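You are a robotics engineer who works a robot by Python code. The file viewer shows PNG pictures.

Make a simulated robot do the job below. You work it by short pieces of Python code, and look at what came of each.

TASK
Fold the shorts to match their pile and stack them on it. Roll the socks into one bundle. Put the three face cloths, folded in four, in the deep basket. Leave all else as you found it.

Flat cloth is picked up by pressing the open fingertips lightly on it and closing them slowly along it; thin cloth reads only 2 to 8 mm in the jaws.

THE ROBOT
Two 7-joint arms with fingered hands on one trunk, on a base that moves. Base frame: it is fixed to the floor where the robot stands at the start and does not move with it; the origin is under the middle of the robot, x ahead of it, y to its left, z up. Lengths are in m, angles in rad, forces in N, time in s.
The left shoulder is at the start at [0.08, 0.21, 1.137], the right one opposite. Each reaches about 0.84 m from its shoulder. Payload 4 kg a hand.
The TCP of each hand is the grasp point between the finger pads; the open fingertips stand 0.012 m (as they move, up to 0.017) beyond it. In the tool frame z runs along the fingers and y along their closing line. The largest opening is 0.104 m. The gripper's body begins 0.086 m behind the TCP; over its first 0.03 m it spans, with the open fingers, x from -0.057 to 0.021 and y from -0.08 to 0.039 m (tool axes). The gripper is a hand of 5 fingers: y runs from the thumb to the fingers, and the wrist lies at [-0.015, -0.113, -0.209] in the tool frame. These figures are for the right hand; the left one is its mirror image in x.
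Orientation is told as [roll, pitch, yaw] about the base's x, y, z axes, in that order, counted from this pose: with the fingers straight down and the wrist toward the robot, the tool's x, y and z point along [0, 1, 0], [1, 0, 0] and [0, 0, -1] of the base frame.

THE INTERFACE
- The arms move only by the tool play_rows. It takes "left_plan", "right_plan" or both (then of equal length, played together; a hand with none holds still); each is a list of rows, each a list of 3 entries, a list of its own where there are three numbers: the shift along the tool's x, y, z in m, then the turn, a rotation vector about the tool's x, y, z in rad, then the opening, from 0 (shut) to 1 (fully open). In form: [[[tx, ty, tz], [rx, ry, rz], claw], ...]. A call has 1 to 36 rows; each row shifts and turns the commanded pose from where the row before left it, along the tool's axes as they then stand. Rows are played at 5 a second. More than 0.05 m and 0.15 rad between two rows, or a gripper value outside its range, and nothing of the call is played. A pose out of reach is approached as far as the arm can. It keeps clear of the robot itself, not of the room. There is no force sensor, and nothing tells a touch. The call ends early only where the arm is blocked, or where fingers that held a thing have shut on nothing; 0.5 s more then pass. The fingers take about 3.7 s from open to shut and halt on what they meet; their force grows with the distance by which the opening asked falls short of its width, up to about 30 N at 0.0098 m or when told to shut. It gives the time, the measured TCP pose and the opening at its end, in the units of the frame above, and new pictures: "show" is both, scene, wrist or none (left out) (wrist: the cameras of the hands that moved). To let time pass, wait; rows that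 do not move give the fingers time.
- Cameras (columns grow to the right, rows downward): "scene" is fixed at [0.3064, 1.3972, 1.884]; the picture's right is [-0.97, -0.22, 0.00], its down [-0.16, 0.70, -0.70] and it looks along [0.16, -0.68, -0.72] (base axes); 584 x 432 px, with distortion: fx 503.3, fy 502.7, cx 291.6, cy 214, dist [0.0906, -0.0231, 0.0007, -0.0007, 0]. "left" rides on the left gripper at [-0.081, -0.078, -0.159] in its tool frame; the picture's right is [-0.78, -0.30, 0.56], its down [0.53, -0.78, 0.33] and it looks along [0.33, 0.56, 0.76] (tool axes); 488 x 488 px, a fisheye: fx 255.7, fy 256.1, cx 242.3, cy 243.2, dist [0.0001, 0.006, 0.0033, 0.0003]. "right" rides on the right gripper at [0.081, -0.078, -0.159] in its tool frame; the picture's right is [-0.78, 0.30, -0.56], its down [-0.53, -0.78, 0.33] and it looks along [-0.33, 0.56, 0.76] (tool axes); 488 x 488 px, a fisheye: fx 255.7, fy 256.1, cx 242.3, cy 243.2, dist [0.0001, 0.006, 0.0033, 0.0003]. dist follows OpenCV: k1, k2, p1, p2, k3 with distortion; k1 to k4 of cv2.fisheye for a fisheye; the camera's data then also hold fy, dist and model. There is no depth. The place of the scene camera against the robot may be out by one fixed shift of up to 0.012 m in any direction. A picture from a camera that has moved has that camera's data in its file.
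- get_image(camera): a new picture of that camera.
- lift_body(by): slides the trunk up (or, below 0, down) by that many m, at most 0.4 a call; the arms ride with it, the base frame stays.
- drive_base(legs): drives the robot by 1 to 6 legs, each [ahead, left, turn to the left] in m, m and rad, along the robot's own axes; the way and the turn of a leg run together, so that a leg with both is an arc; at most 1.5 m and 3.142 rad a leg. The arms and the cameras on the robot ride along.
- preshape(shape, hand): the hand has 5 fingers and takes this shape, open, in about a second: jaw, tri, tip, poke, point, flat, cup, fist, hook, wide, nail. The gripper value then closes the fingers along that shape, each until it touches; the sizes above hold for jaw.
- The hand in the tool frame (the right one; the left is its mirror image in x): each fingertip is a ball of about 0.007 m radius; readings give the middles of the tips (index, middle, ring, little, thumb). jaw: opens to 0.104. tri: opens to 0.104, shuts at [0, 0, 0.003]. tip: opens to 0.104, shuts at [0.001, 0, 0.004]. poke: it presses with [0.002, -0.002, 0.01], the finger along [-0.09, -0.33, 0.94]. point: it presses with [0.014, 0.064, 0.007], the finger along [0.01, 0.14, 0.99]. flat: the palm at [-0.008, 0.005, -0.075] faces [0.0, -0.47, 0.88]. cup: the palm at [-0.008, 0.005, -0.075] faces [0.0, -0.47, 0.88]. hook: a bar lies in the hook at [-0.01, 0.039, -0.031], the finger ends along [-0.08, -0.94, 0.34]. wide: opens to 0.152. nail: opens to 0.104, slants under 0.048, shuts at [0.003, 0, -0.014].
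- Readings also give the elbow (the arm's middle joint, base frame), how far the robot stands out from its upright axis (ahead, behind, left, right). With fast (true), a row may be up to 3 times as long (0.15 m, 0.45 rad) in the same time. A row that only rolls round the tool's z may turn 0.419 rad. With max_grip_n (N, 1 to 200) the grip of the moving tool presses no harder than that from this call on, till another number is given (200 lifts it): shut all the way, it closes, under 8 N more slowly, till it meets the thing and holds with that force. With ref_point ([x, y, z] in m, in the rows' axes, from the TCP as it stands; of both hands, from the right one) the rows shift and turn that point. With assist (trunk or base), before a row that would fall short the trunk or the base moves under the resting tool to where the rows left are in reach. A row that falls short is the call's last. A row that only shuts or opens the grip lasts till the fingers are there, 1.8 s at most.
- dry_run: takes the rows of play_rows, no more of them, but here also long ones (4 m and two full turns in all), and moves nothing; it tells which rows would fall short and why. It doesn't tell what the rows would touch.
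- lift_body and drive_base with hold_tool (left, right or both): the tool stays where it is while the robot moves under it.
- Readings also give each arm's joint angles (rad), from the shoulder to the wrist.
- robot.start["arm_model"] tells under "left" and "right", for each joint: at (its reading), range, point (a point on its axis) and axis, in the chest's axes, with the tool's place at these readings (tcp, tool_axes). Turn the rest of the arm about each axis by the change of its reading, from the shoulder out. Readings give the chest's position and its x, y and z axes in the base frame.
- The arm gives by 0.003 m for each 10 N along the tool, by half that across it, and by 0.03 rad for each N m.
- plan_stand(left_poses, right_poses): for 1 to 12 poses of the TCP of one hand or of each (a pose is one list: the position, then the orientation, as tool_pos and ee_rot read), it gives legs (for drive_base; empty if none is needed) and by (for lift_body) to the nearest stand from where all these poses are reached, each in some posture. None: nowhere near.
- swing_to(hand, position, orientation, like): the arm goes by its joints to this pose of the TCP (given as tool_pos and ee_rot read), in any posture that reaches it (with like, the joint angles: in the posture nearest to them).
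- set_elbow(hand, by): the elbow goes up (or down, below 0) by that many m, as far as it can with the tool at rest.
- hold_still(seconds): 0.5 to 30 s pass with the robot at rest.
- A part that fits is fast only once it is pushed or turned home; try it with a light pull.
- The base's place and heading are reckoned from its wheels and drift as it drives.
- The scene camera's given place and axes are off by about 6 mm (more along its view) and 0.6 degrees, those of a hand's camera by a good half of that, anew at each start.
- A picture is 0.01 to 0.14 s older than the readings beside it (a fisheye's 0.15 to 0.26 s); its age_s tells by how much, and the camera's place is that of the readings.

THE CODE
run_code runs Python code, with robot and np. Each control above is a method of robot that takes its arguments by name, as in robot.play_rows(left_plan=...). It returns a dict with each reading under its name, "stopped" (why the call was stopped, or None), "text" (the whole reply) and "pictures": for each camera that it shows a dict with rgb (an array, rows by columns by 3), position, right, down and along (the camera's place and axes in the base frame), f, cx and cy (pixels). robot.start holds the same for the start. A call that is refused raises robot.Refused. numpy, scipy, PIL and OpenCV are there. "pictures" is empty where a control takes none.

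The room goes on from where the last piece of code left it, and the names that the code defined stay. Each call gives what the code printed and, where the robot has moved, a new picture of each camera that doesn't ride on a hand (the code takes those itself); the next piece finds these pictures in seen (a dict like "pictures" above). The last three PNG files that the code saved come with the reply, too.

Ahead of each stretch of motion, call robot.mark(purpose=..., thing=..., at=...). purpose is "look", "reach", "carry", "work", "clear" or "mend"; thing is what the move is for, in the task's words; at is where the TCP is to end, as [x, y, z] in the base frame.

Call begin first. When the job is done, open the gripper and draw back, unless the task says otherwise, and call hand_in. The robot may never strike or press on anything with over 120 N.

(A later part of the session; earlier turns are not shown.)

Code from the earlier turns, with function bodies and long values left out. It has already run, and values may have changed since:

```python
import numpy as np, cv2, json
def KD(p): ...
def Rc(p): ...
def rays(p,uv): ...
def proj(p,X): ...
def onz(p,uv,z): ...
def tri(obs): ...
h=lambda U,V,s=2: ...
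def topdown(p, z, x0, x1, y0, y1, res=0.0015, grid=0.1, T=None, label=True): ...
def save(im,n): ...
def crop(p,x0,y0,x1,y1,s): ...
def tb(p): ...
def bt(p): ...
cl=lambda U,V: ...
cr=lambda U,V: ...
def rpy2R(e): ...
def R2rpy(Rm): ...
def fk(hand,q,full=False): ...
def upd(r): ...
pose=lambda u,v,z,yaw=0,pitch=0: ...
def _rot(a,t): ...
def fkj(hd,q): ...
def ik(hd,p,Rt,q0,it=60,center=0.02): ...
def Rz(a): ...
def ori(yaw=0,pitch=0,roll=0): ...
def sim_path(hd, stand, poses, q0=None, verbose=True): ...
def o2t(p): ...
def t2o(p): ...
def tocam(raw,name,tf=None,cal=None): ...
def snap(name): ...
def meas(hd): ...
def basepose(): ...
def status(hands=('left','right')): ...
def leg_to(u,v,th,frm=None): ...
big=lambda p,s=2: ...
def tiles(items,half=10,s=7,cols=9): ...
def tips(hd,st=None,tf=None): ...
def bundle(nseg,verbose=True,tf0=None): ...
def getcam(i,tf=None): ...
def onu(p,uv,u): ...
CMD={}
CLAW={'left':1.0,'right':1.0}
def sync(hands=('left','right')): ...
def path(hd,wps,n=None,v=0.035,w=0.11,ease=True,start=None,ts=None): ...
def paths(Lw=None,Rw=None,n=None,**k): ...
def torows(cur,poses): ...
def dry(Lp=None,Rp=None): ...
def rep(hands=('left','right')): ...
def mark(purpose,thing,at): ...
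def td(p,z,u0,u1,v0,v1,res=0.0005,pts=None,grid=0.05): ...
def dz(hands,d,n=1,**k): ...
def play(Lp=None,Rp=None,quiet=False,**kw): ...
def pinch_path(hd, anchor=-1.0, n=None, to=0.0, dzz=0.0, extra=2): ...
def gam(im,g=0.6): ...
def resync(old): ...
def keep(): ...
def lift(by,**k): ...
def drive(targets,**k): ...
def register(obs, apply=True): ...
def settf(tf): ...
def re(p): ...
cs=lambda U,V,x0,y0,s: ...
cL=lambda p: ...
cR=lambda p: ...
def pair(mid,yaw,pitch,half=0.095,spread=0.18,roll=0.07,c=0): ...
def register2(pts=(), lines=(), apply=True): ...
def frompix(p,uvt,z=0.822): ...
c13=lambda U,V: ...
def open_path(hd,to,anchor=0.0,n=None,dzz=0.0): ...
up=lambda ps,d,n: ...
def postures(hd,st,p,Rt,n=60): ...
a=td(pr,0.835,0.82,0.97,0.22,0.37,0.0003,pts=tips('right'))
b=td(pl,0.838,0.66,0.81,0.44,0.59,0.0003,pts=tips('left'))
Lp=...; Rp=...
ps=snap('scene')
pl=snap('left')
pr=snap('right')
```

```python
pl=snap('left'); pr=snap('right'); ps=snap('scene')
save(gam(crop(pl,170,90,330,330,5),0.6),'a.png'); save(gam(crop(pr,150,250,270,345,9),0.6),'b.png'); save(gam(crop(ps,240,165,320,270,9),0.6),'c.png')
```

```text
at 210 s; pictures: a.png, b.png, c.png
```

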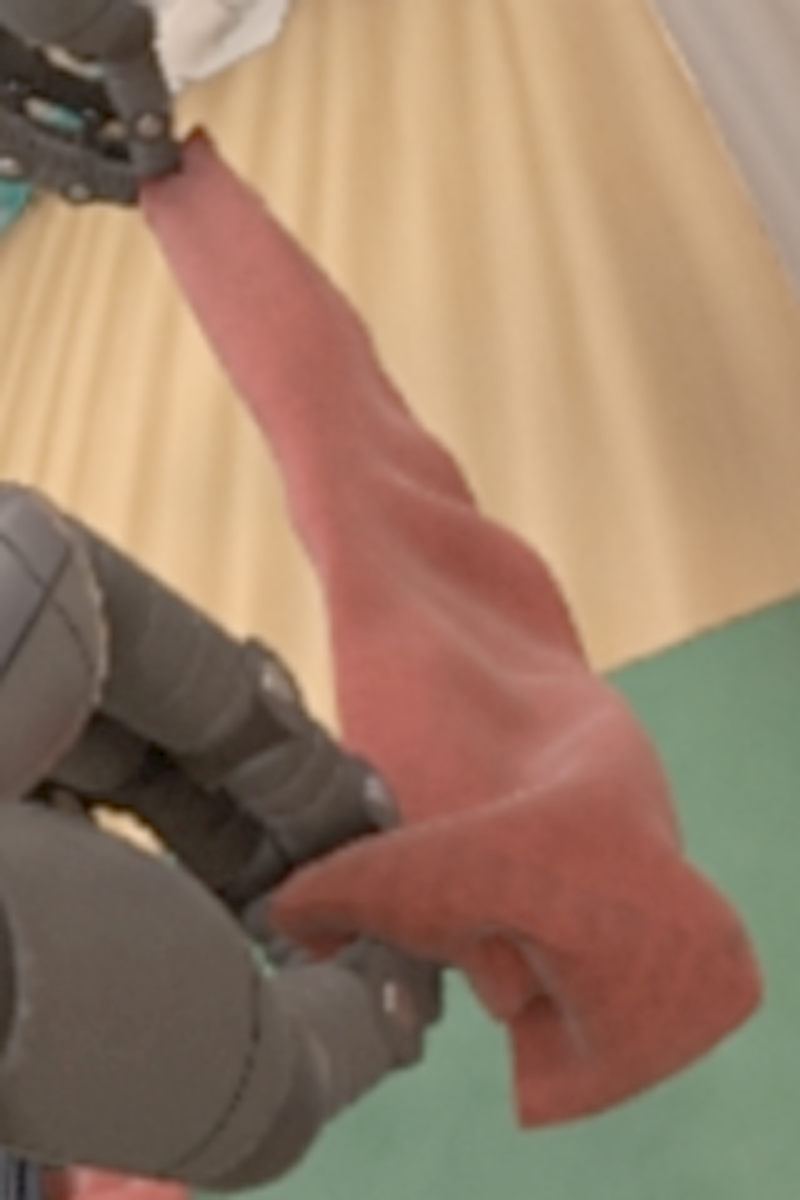

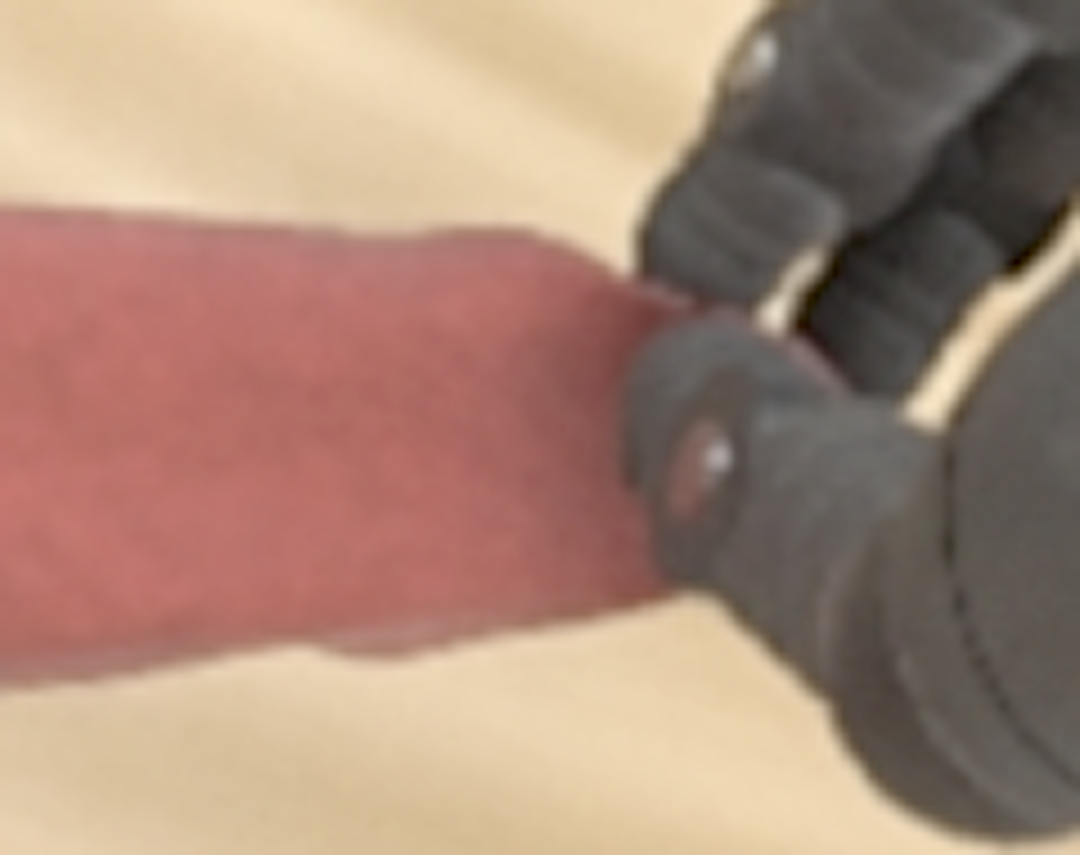

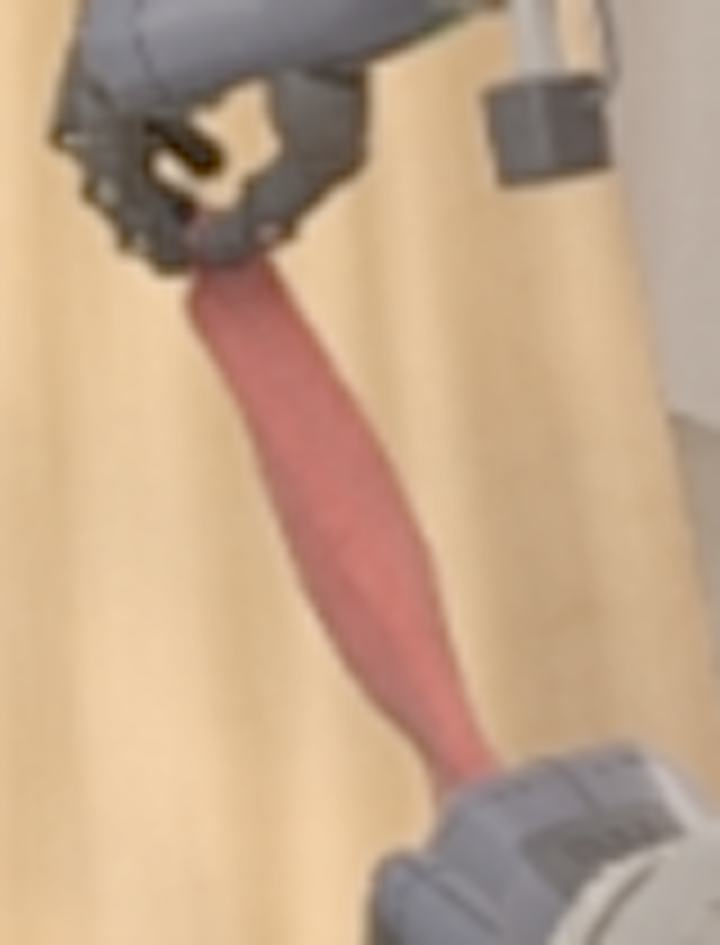

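```python
A=meas('left')[0]; B=meas('right')[0]; ch=(A-B); ch[2]=0; ch/=np.linalg.norm(ch); nn=np.array([ch[1],-ch[0],0])
def onplane(p,uv,P0,n):
    d=np.array(rays(p,uv)).reshape(3); o=np.array(p['position']); return o+d*((P0-o)@n)/(d@n)
print(list(pl.keys()))
for U,V in [(545,560),(600,670),(680,850),(760,990),(520,1125),(330,590),(360,330)]:
    print(U,V,np.round(onplane(pl,cs(U,V,170,90,5),A,nn),3))
```

```text
['position', 'right', 'down', 'along', 'f', 'cx', 'cy', 'fy', 'dist', 'model', 'age_s', 'rgb', 'raw', 'name', 'id']
545 560 [0.699 0.306 0.761]
600 670 [0.681 0.377 0.765]
680 850 [0.657 0.476 0.781]
760 990 [0.644 0.526 0.757]
520 1125 [0.62  0.624 0.99 ]
330 590 [0.651 0.501 0.994]
360 330 [0.714 0.248 0.879]
at 210 s; pictures: none, as the robot has not moved
```

```python
mark('carry','socks',(0.84,0.335,0.836))
Lp,Rp=paths([((0.632,0.612,0.975),ori(-1.35,-0.06),0),((0.70,0.632,0.905),ori(-1.42,0.0),0),((0.76,0.645,0.866),ori(-1.5,0.08),0),((0.772,0.622,0.836),ori(-1.55,0.05),0)],
            [((0.707,0.308,0.975),ori(-0.25,-0.06,-0.15),0),((0.772,0.322,0.905),ori(-0.35,-0.03,-0.1),0),((0.828,0.335,0.858),ori(-0.42,0,-0.04),0),((0.845,0.328,0.838),ori(-0.45,0,0),0)],n=18,ts=[0.2,0.52,0.8,1.0])
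if dry(Lp,Rp): play(Lp,Rp)
ps=snap('scene'); pl=snap('left'); pr=snap('right')
save(gam(crop(ps,140,170,380,390,5),0.8),'a.png'); save(gam(big(pl,2),0.8),'b.png'); save(gam(big(pr,2),0.8),'c.png')
```

```text
DRY: every row is in reach
l t=214.4 p [0.7718 0.6222 0.8353] d(mm) [-0.2  0.2 -0.7] dR [0.002 0.004 0.003] gap 0.0046 tipz [0.8224 0.8246 0.8287 0.8402 0.8284] elb [0.54 0.89 1.12]
r t=214.4 p [0.8441 0.3288 0.8376] d(mm) [-0.9  0.8 -0.4] dR [-0.001 -0.002 -0.002] gap 0.0073 tipz [0.8273 0.8273 0.8305 0.8427 0.8308] elb [0.47 0.51 1.08]
at 214 s; pictures: scene, a.png, b.png, c.png
```

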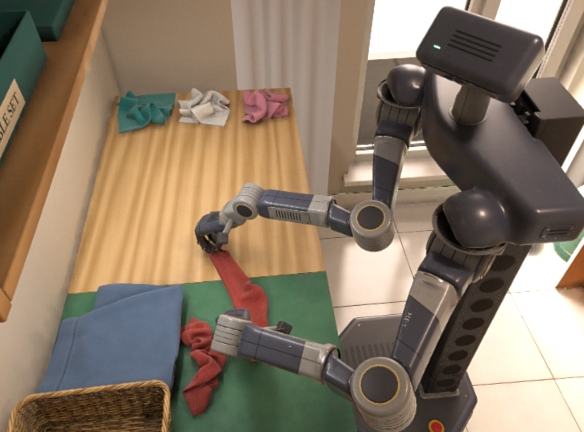

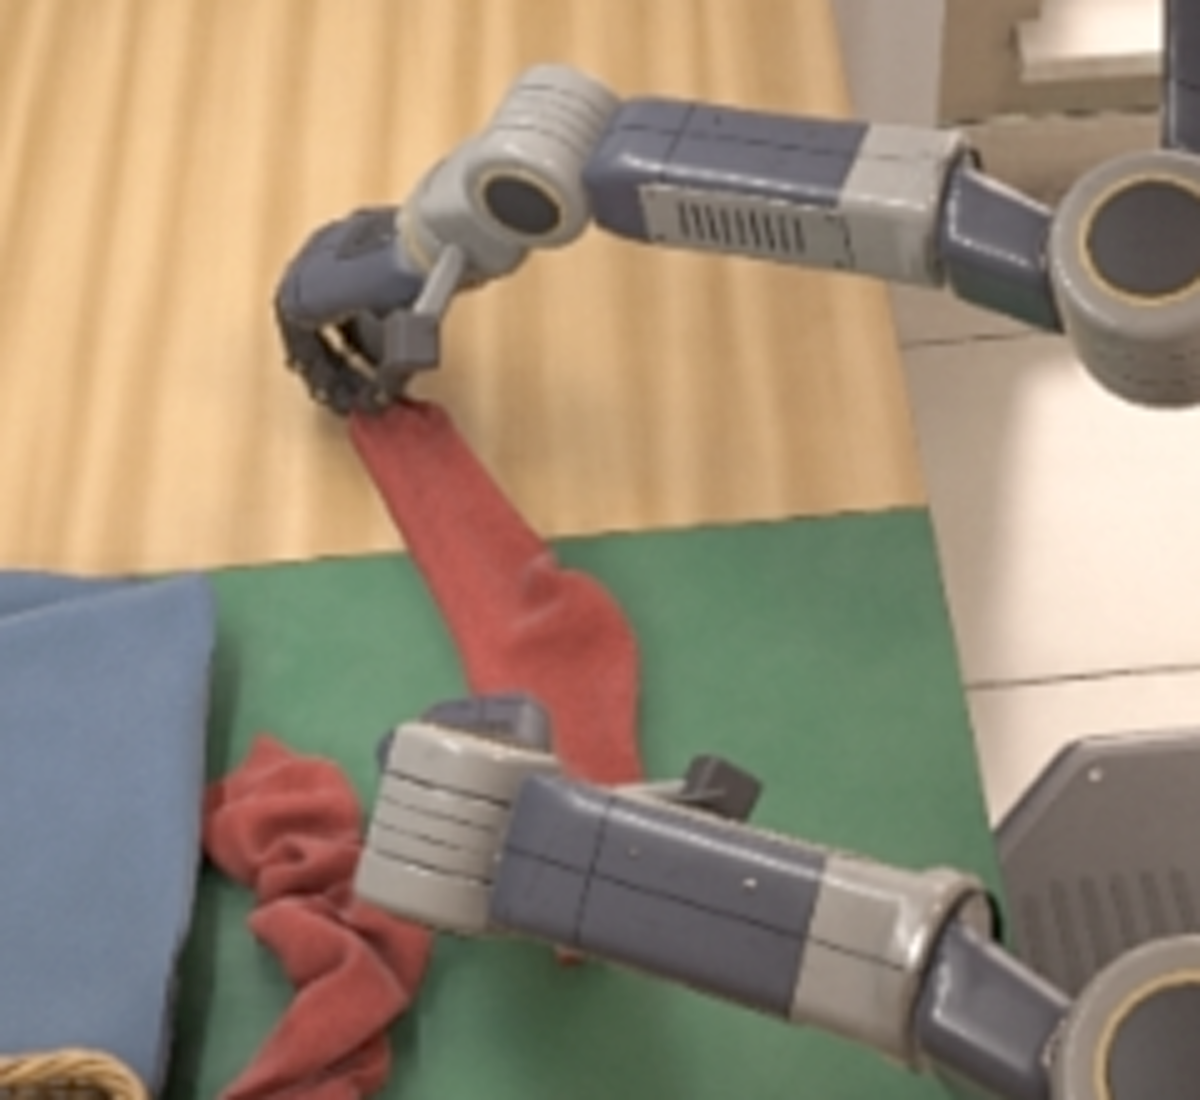

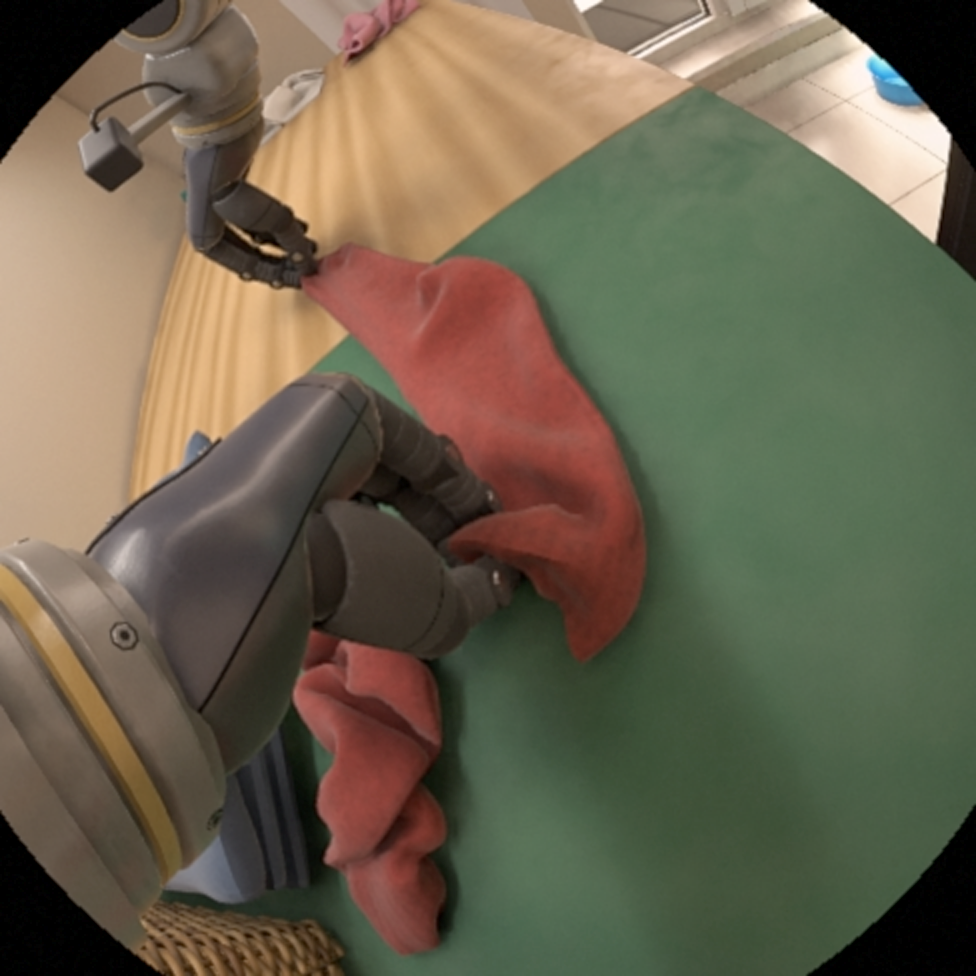

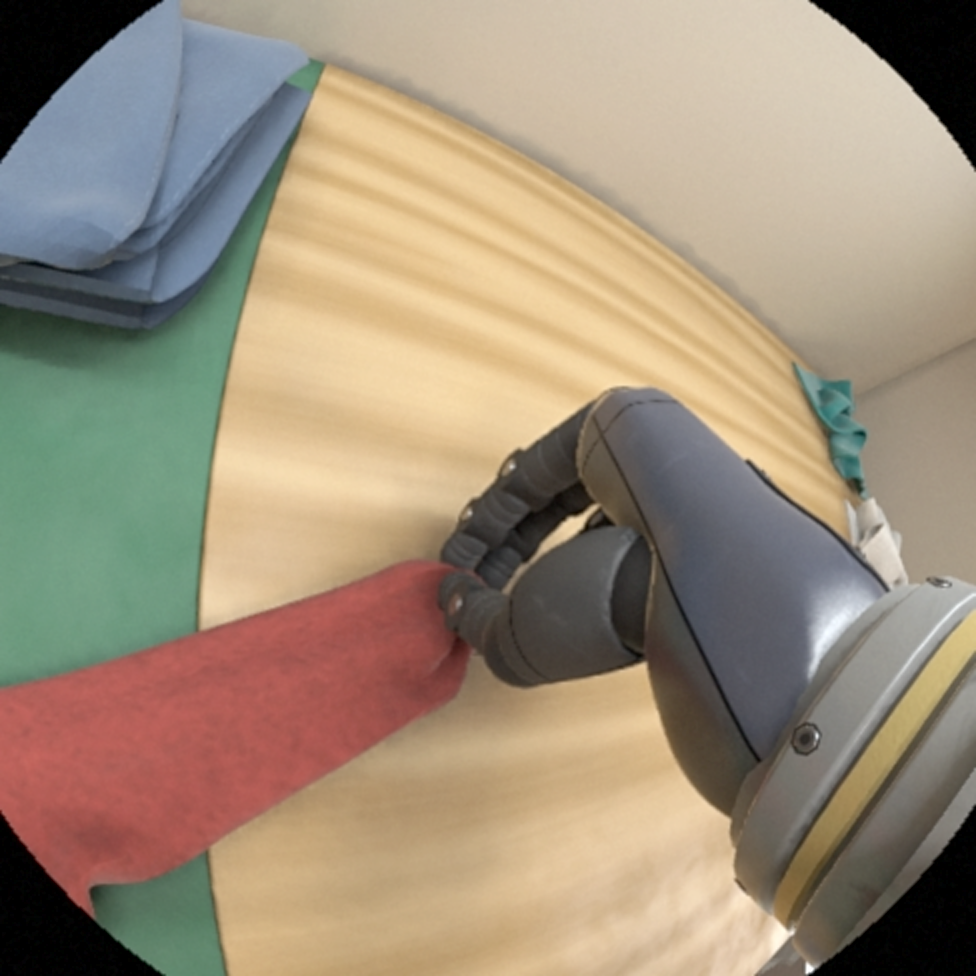

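```python
mark('clear','socks',(0.845,0.328,0.87))
Lp=open_path('left',0.42,anchor=1.3,n=8,dzz=-0.001); Rp=open_path('right',0.34,anchor=-1.0,n=8,dzz=-0.002)
play(Lp,Rp,quiet=True)
mark('reach','socks',(0.88,0.535,0.89))
Lp,Rp=paths([(CMD['left'][0]+[0,0.005,0.045],None,0.42),((0.80,0.74,0.915),ori(-1.45,-0.02,0.2),0.42),((0.84,0.785,0.91),ori(-1.4,-0.025,0.35),0.42)],
            [(CMD['right'][0]+[0,0,0.045],ori(-0.35,0,0),0.34),((0.85,0.42,0.91),ori(0.6,-0.02,-0.2),0.36),((0.875,0.52,0.89),ori(1.4,-0.025,-0.42),0.36)],n=19,ts=[0.15,0.58,1])
if dry(Lp,Rp): play(Lp,Rp)
ps=snap('scene'); pl=snap('left'); pr=snap('right')
save(big(ps,2),'a.png'); save(gam(big(pl,2),0.8),'b.png'); save(gam(big(pr,2),0.8),'c.png')
```

```text
DRY: every row is in reach
l t=220.6 p [0.839  0.7849 0.9094] d(mm) [-1.  -0.1 -0.6] dR [0.002 0.001 0.   ] gap 0.0436 tipz [0.897  0.9028 0.9126 0.9289 0.8985] elb [0.46 0.94 1.12]
r t=220.6 p [0.8745 0.5201 0.8893] d(mm) [-0.5  0.1 -0.7] dR [-0.006 -0.001 -0.002] gap 0.0366 tipz [0.8763 0.8839 0.8945 0.9118 0.8789] elb [0.49 0.49 1.07]
at 221 s; pictures: scene, a.png, b.png, c.png
```

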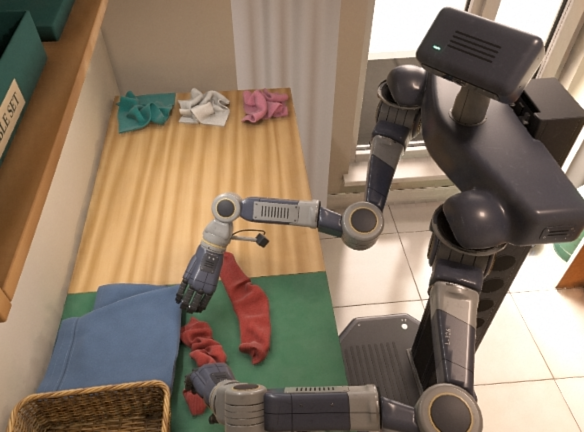

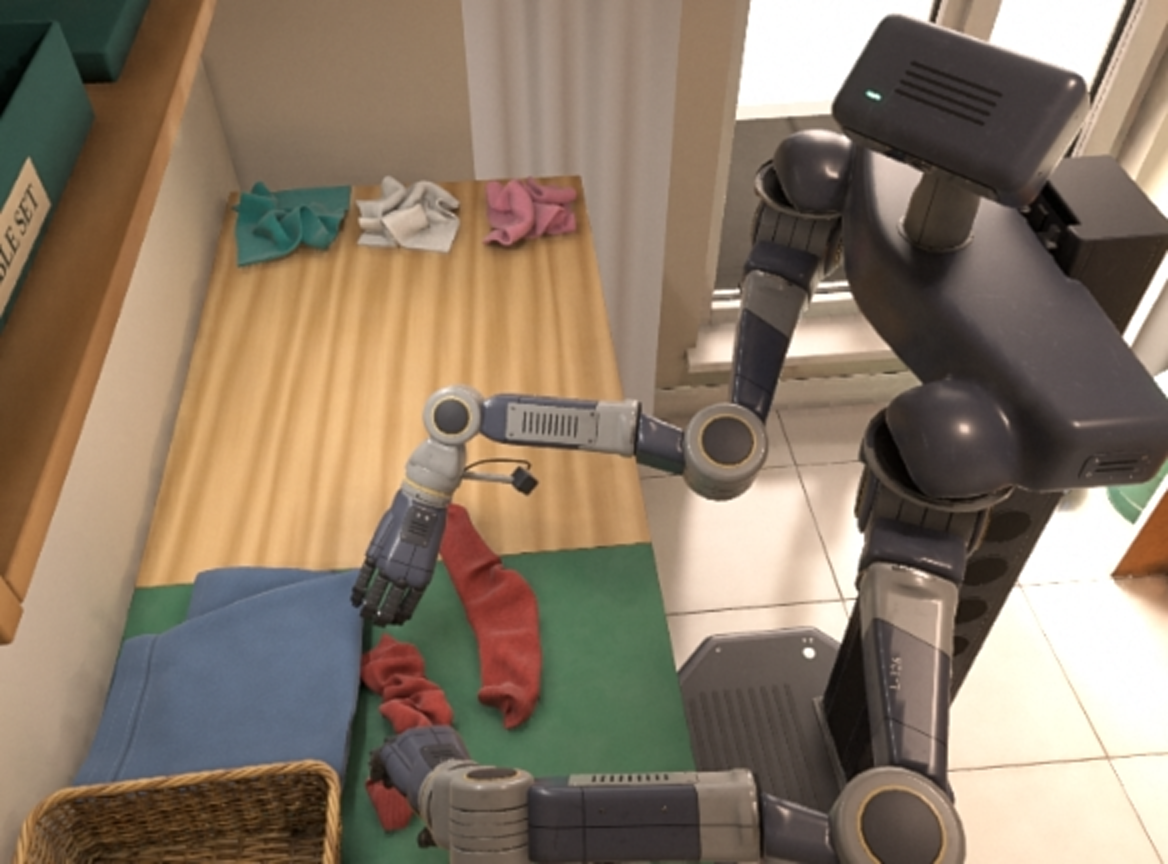

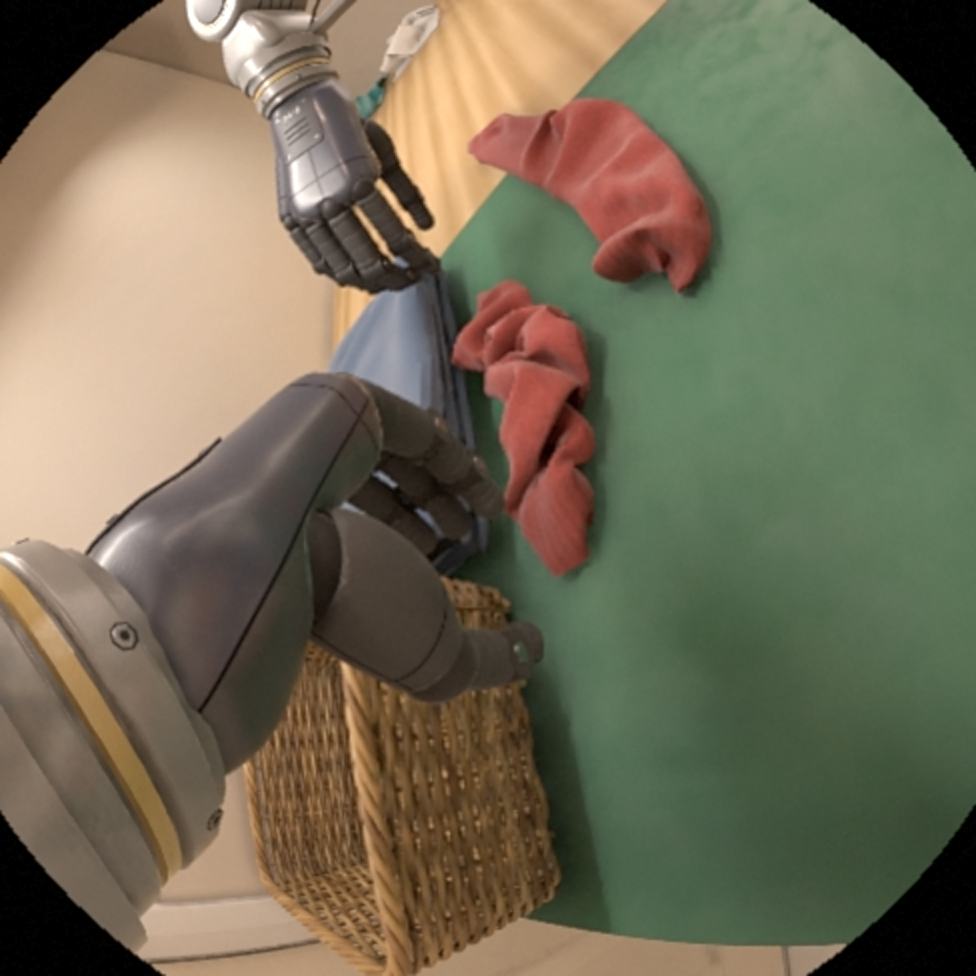

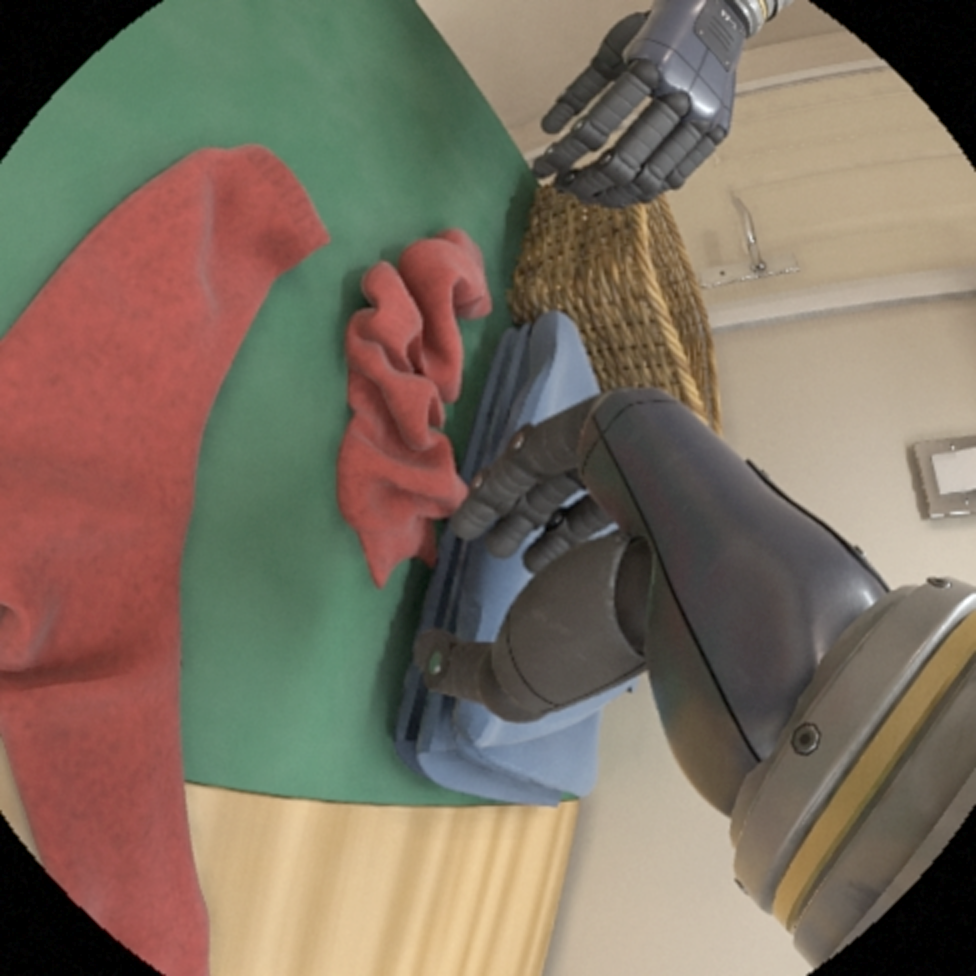

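```python
print('toe tip',np.round(onz(pr,h(381,588),0.823),3), 'cuff end',np.round(tri([(pl,h(572,574)),(ps,h(394,830))])[0] if isinstance(tri([(pl,h(572,574)),(ps,h(394,830))]),tuple) else tri([(pl,h(572,574)),(ps,h(394,830))]),3))
save(gam(np.hstack([crop(pr,155,190,245,305,7),cv2.resize(crop(pl,235,200,315,302,8),(630,805))]),0.65),'a.png')
save(gam(np.hstack([td(pr,0.826,0.82,0.96,0.48,0.62,0.0003,pts=tips('right')),td(pl,0.835,0.80,0.94,0.68,0.82,0.0003,pts=tips('left'))]),0.7),'b.png')
save(td(ps,0.825,0.6,1.0,0.25,0.85,0.0006),'c.png')
```

```text
toe tip [[0.895 0.523 0.823]] cuff end [0.876 0.768 0.826]
at 221 s; pictures: a.png, b.png, c.png
```

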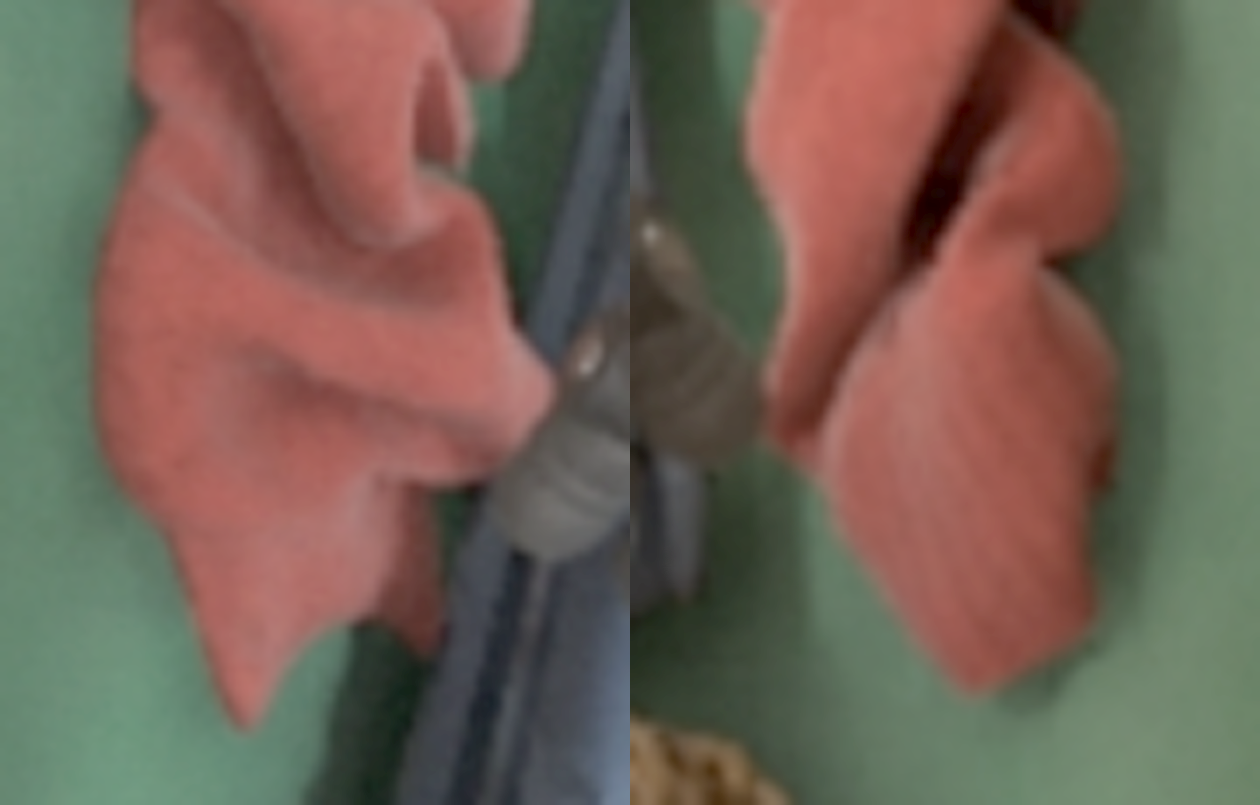

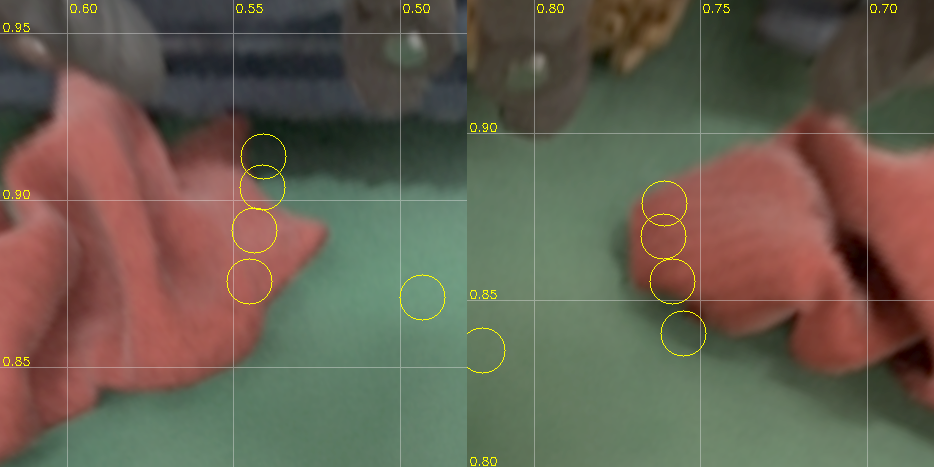

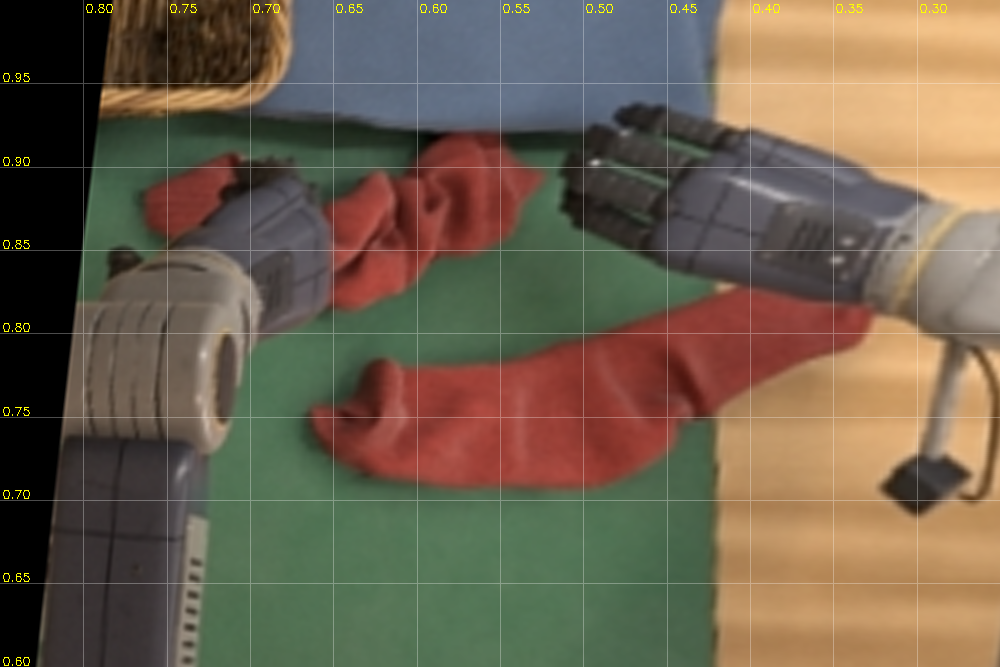

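```python
mark('mend','socks',(0.885,0.533,0.831))
Lp,Rp=paths([((0.868,0.763,0.872),ori(-1.5,-0.04,0.38),0.40),((0.872,0.760,0.8305),None,0.40)],
            [((0.883,0.533,0.86),ori(1.57,-0.06,-0.58),0.36),((0.885,0.533,0.8305),None,0.36)],n=6)
if dry(Lp,Rp): play(Lp,Rp)
ps=snap('scene'); pl=snap('left'); pr=snap('right')
save(gam(crop(ps,140,240,300,432,5),0.8),'a.png'); save(gam(big(pl,2),0.8),'b.png'); save(gam(big(pr,2),0.8),'c.png')
print(np.round(tips('left'),3)); print(np.round(tips('right'),3))
```

```text
DRY: every row is in reach
l t=222.3 p [0.8708 0.7596 0.8345] d(mm) [-1.2 -0.4  4. ] dR [-0.003 -0.009 -0.   ] gap 0.0422 tipz [0.8234 0.8292 0.8393 0.8561 0.8242] elb [0.5  0.91 1.08]
r t=222.3 p [0.8835 0.5328 0.8339] d(mm) [-1.5 -0.2  3.4] dR [ 0.001 -0.003 -0.007] gap 0.0373 tipz [0.8224 0.8315 0.844  0.8626 0.8229] elb [0.49 0.47 1.03]
[[0.869 0.732 0.83 ]
 [0.885 0.733 0.836]
 [0.898 0.733 0.846]
 [0.907 0.732 0.863]
 [0.871 0.788 0.831]]
[[0.882 0.558 0.829]
 [0.896 0.559 0.838]
 [0.907 0.558 0.851]
 [0.913 0.558 0.87 ]
 [0.887 0.506 0.83 ]]
at 222 s; pictures: scene, a.png, b.png, c.png
```

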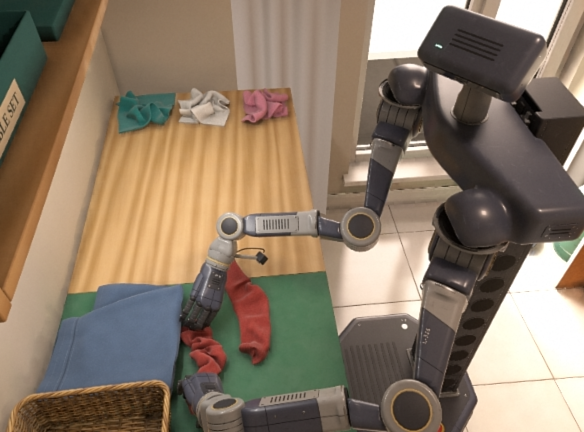

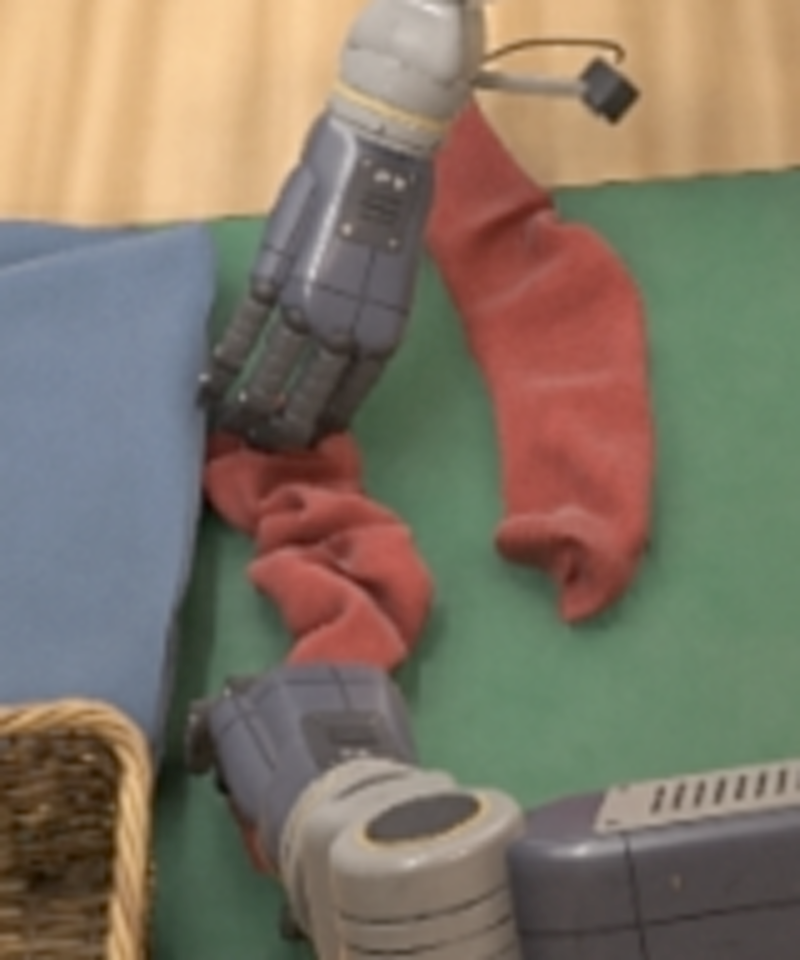

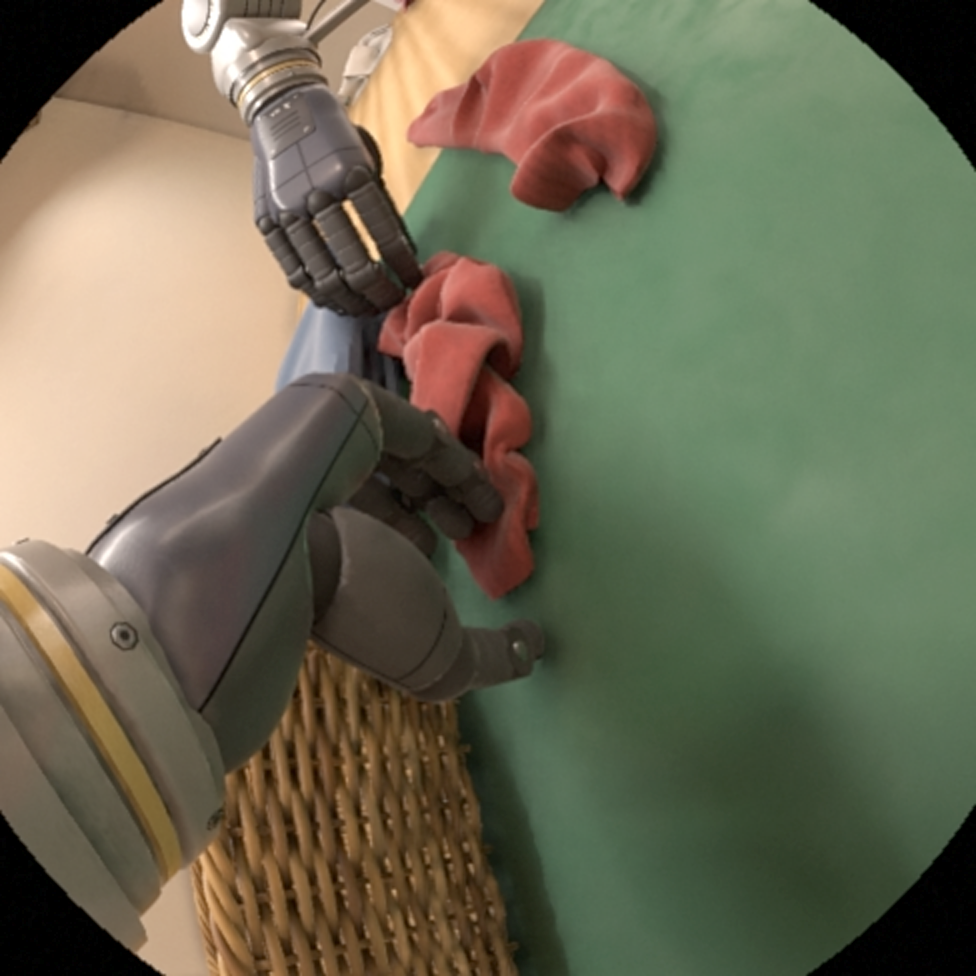

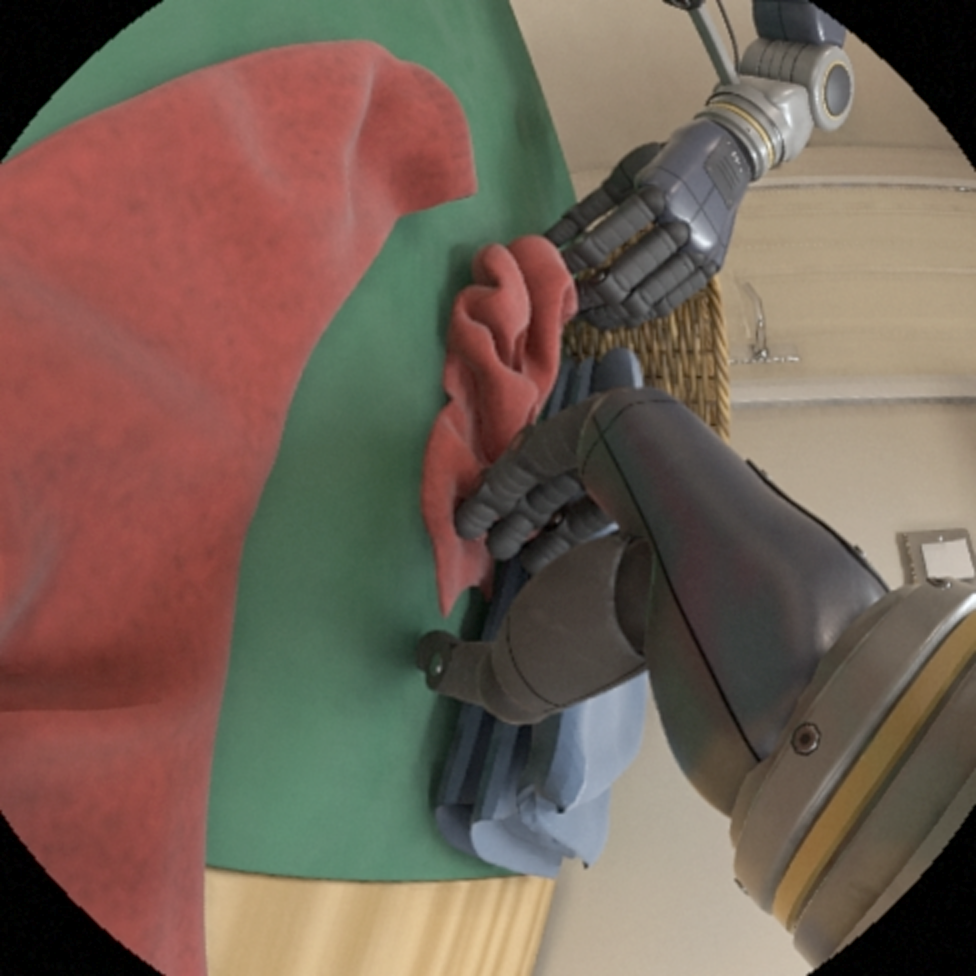

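```python
Lp=pinch_path('left',0.0,n=10,dzz=-0.001); Rp=pinch_path('right',0.0,n=10,dzz=-0.001)
play(Lp,Rp,max_grip_n=14)
Lp,Rp=paths([(CMD['left'][0]+[-0.015,0.005,0.06],ori(-1.5,-0.04,0.3),0)],[(CMD['right'][0]+[-0.015,-0.03,0.06],ori(1.57,-0.06,-0.45),0)],n=5)
play(Lp,Rp)
ps=snap('scene'); pl=snap('left'); pr=snap('right')
save(gam(crop(ps,140,240,300,432,5),0.8),'a.png'); save(gam(big(pl,2),0.8),'b.png'); save(gam(big(pr,2),0.8),'c.png')
```

```text
l t=227.5 p [0.8713 0.7588 0.8332] d(mm) [-0.7 -1.2  3.7] dR [-0.002 -0.007 -0.003] gap 0.0092 tipz [0.8217 0.8284 0.837  0.8538 0.8257] elb [0.5  0.91 1.08]
r t=227.5 p [0.8839 0.5365 0.8342] d(mm) [-1.1  3.5  4.7] dR [ 0.01  -0.003 -0.003] gap 0.0076 tipz [0.8227 0.8326 0.8437 0.8614 0.8288] elb [0.49 0.47 1.03]
!!! STOPPED/SHORT stopped in row 5 (right hand): the held thing left the tool; the commanded pose is now the measured one
time_s: 228.8
left_tool_pos: [0.5725, 0.978, 0.8887]
left_ee_rot: [0.3, -0.042, -1.183]
left_finger_gap: 0.0069
left_elbow: [0.186, 1.015, 1.114]
right_tool_pos: [0.6656, 0.7335, 0.8882]
right_ee_rot: [-0.454, -0.056, 1.881]
right_finger_gap: 0.0
right_elbow: [0.327, 0.594, 1.059]
left joints allow a turn about the tool's z of: [1.571, -0.873]
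right joints allow a turn about the tool's z of: [6.109, -1.92]
robot x, y, heading: [0.1165, 0.5063, 0.321]
stopped in row 5 (right hand): the held thing left the tool; the commanded pose is now the measured one
t 228.8 stopped stopped in row 5 (right hand): the held thing left the tool; the commanded pose is now the measured one base [0.276  0.4594 0.0032 1.1858]
  left [0.8566 0.765  0.8887] rpy [ 0.3   -0.042 -1.501] gap 0.0069 elbow [0.5  0.92 1.11] q [ 0.98  1.33 -1.54  1.04  2.05 -1.17 -1.71]
  right [0.8686 0.5036 0.8882] rpy [-0.454 -0.056  1.563] gap 0.0 elbow [0.5  0.48 1.06] q [-0.92  1.14  1.38  1.25 -0.3  -1.42 -2.03]
Traceback (most recent call last):
  File "code89", line 4, in <module>
    play(Lp,Rp)
    ~~~~^^^^^^^
  File "code18", line 17, in play
    print('!!! STOPPED/SHORT',r['stopped']); print('\n'.join(l for l in r['text'].split('\n') if not any(x in l for x in('fingertips','joint angles','chest','shape','stands','trunk travel')))); sync(hands); status(hands); raise RuntimeError('stopped')
                                                                                                                                                                                                                              ^^^^^^^^^^^^^^^^^^^^^^^^^^^^^
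RuntimeError: stopped
at 229 s; pictures: scene
```

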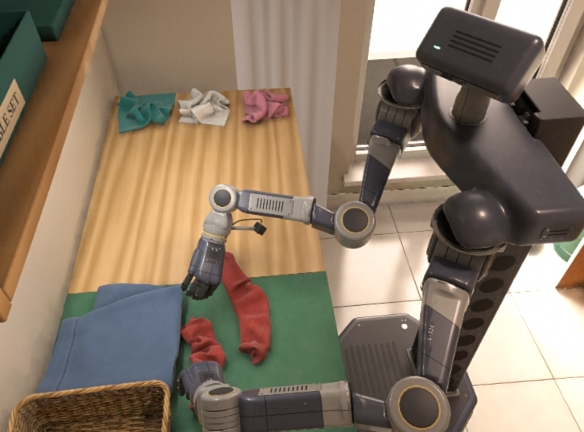

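```python
ps=snap('scene'); pl=snap('left'); pr=snap('right')
save(gam(crop(ps,140,240,300,432,5),0.8),'a.png'); save(gam(big(pl,2),0.8),'b.png'); save(gam(big(pr,2),0.8),'c.png'); print(CLAW)
```

```text
{'left': 0.0, 'right': 0.0}
at 229 s; pictures: a.png, b.png, c.png
```

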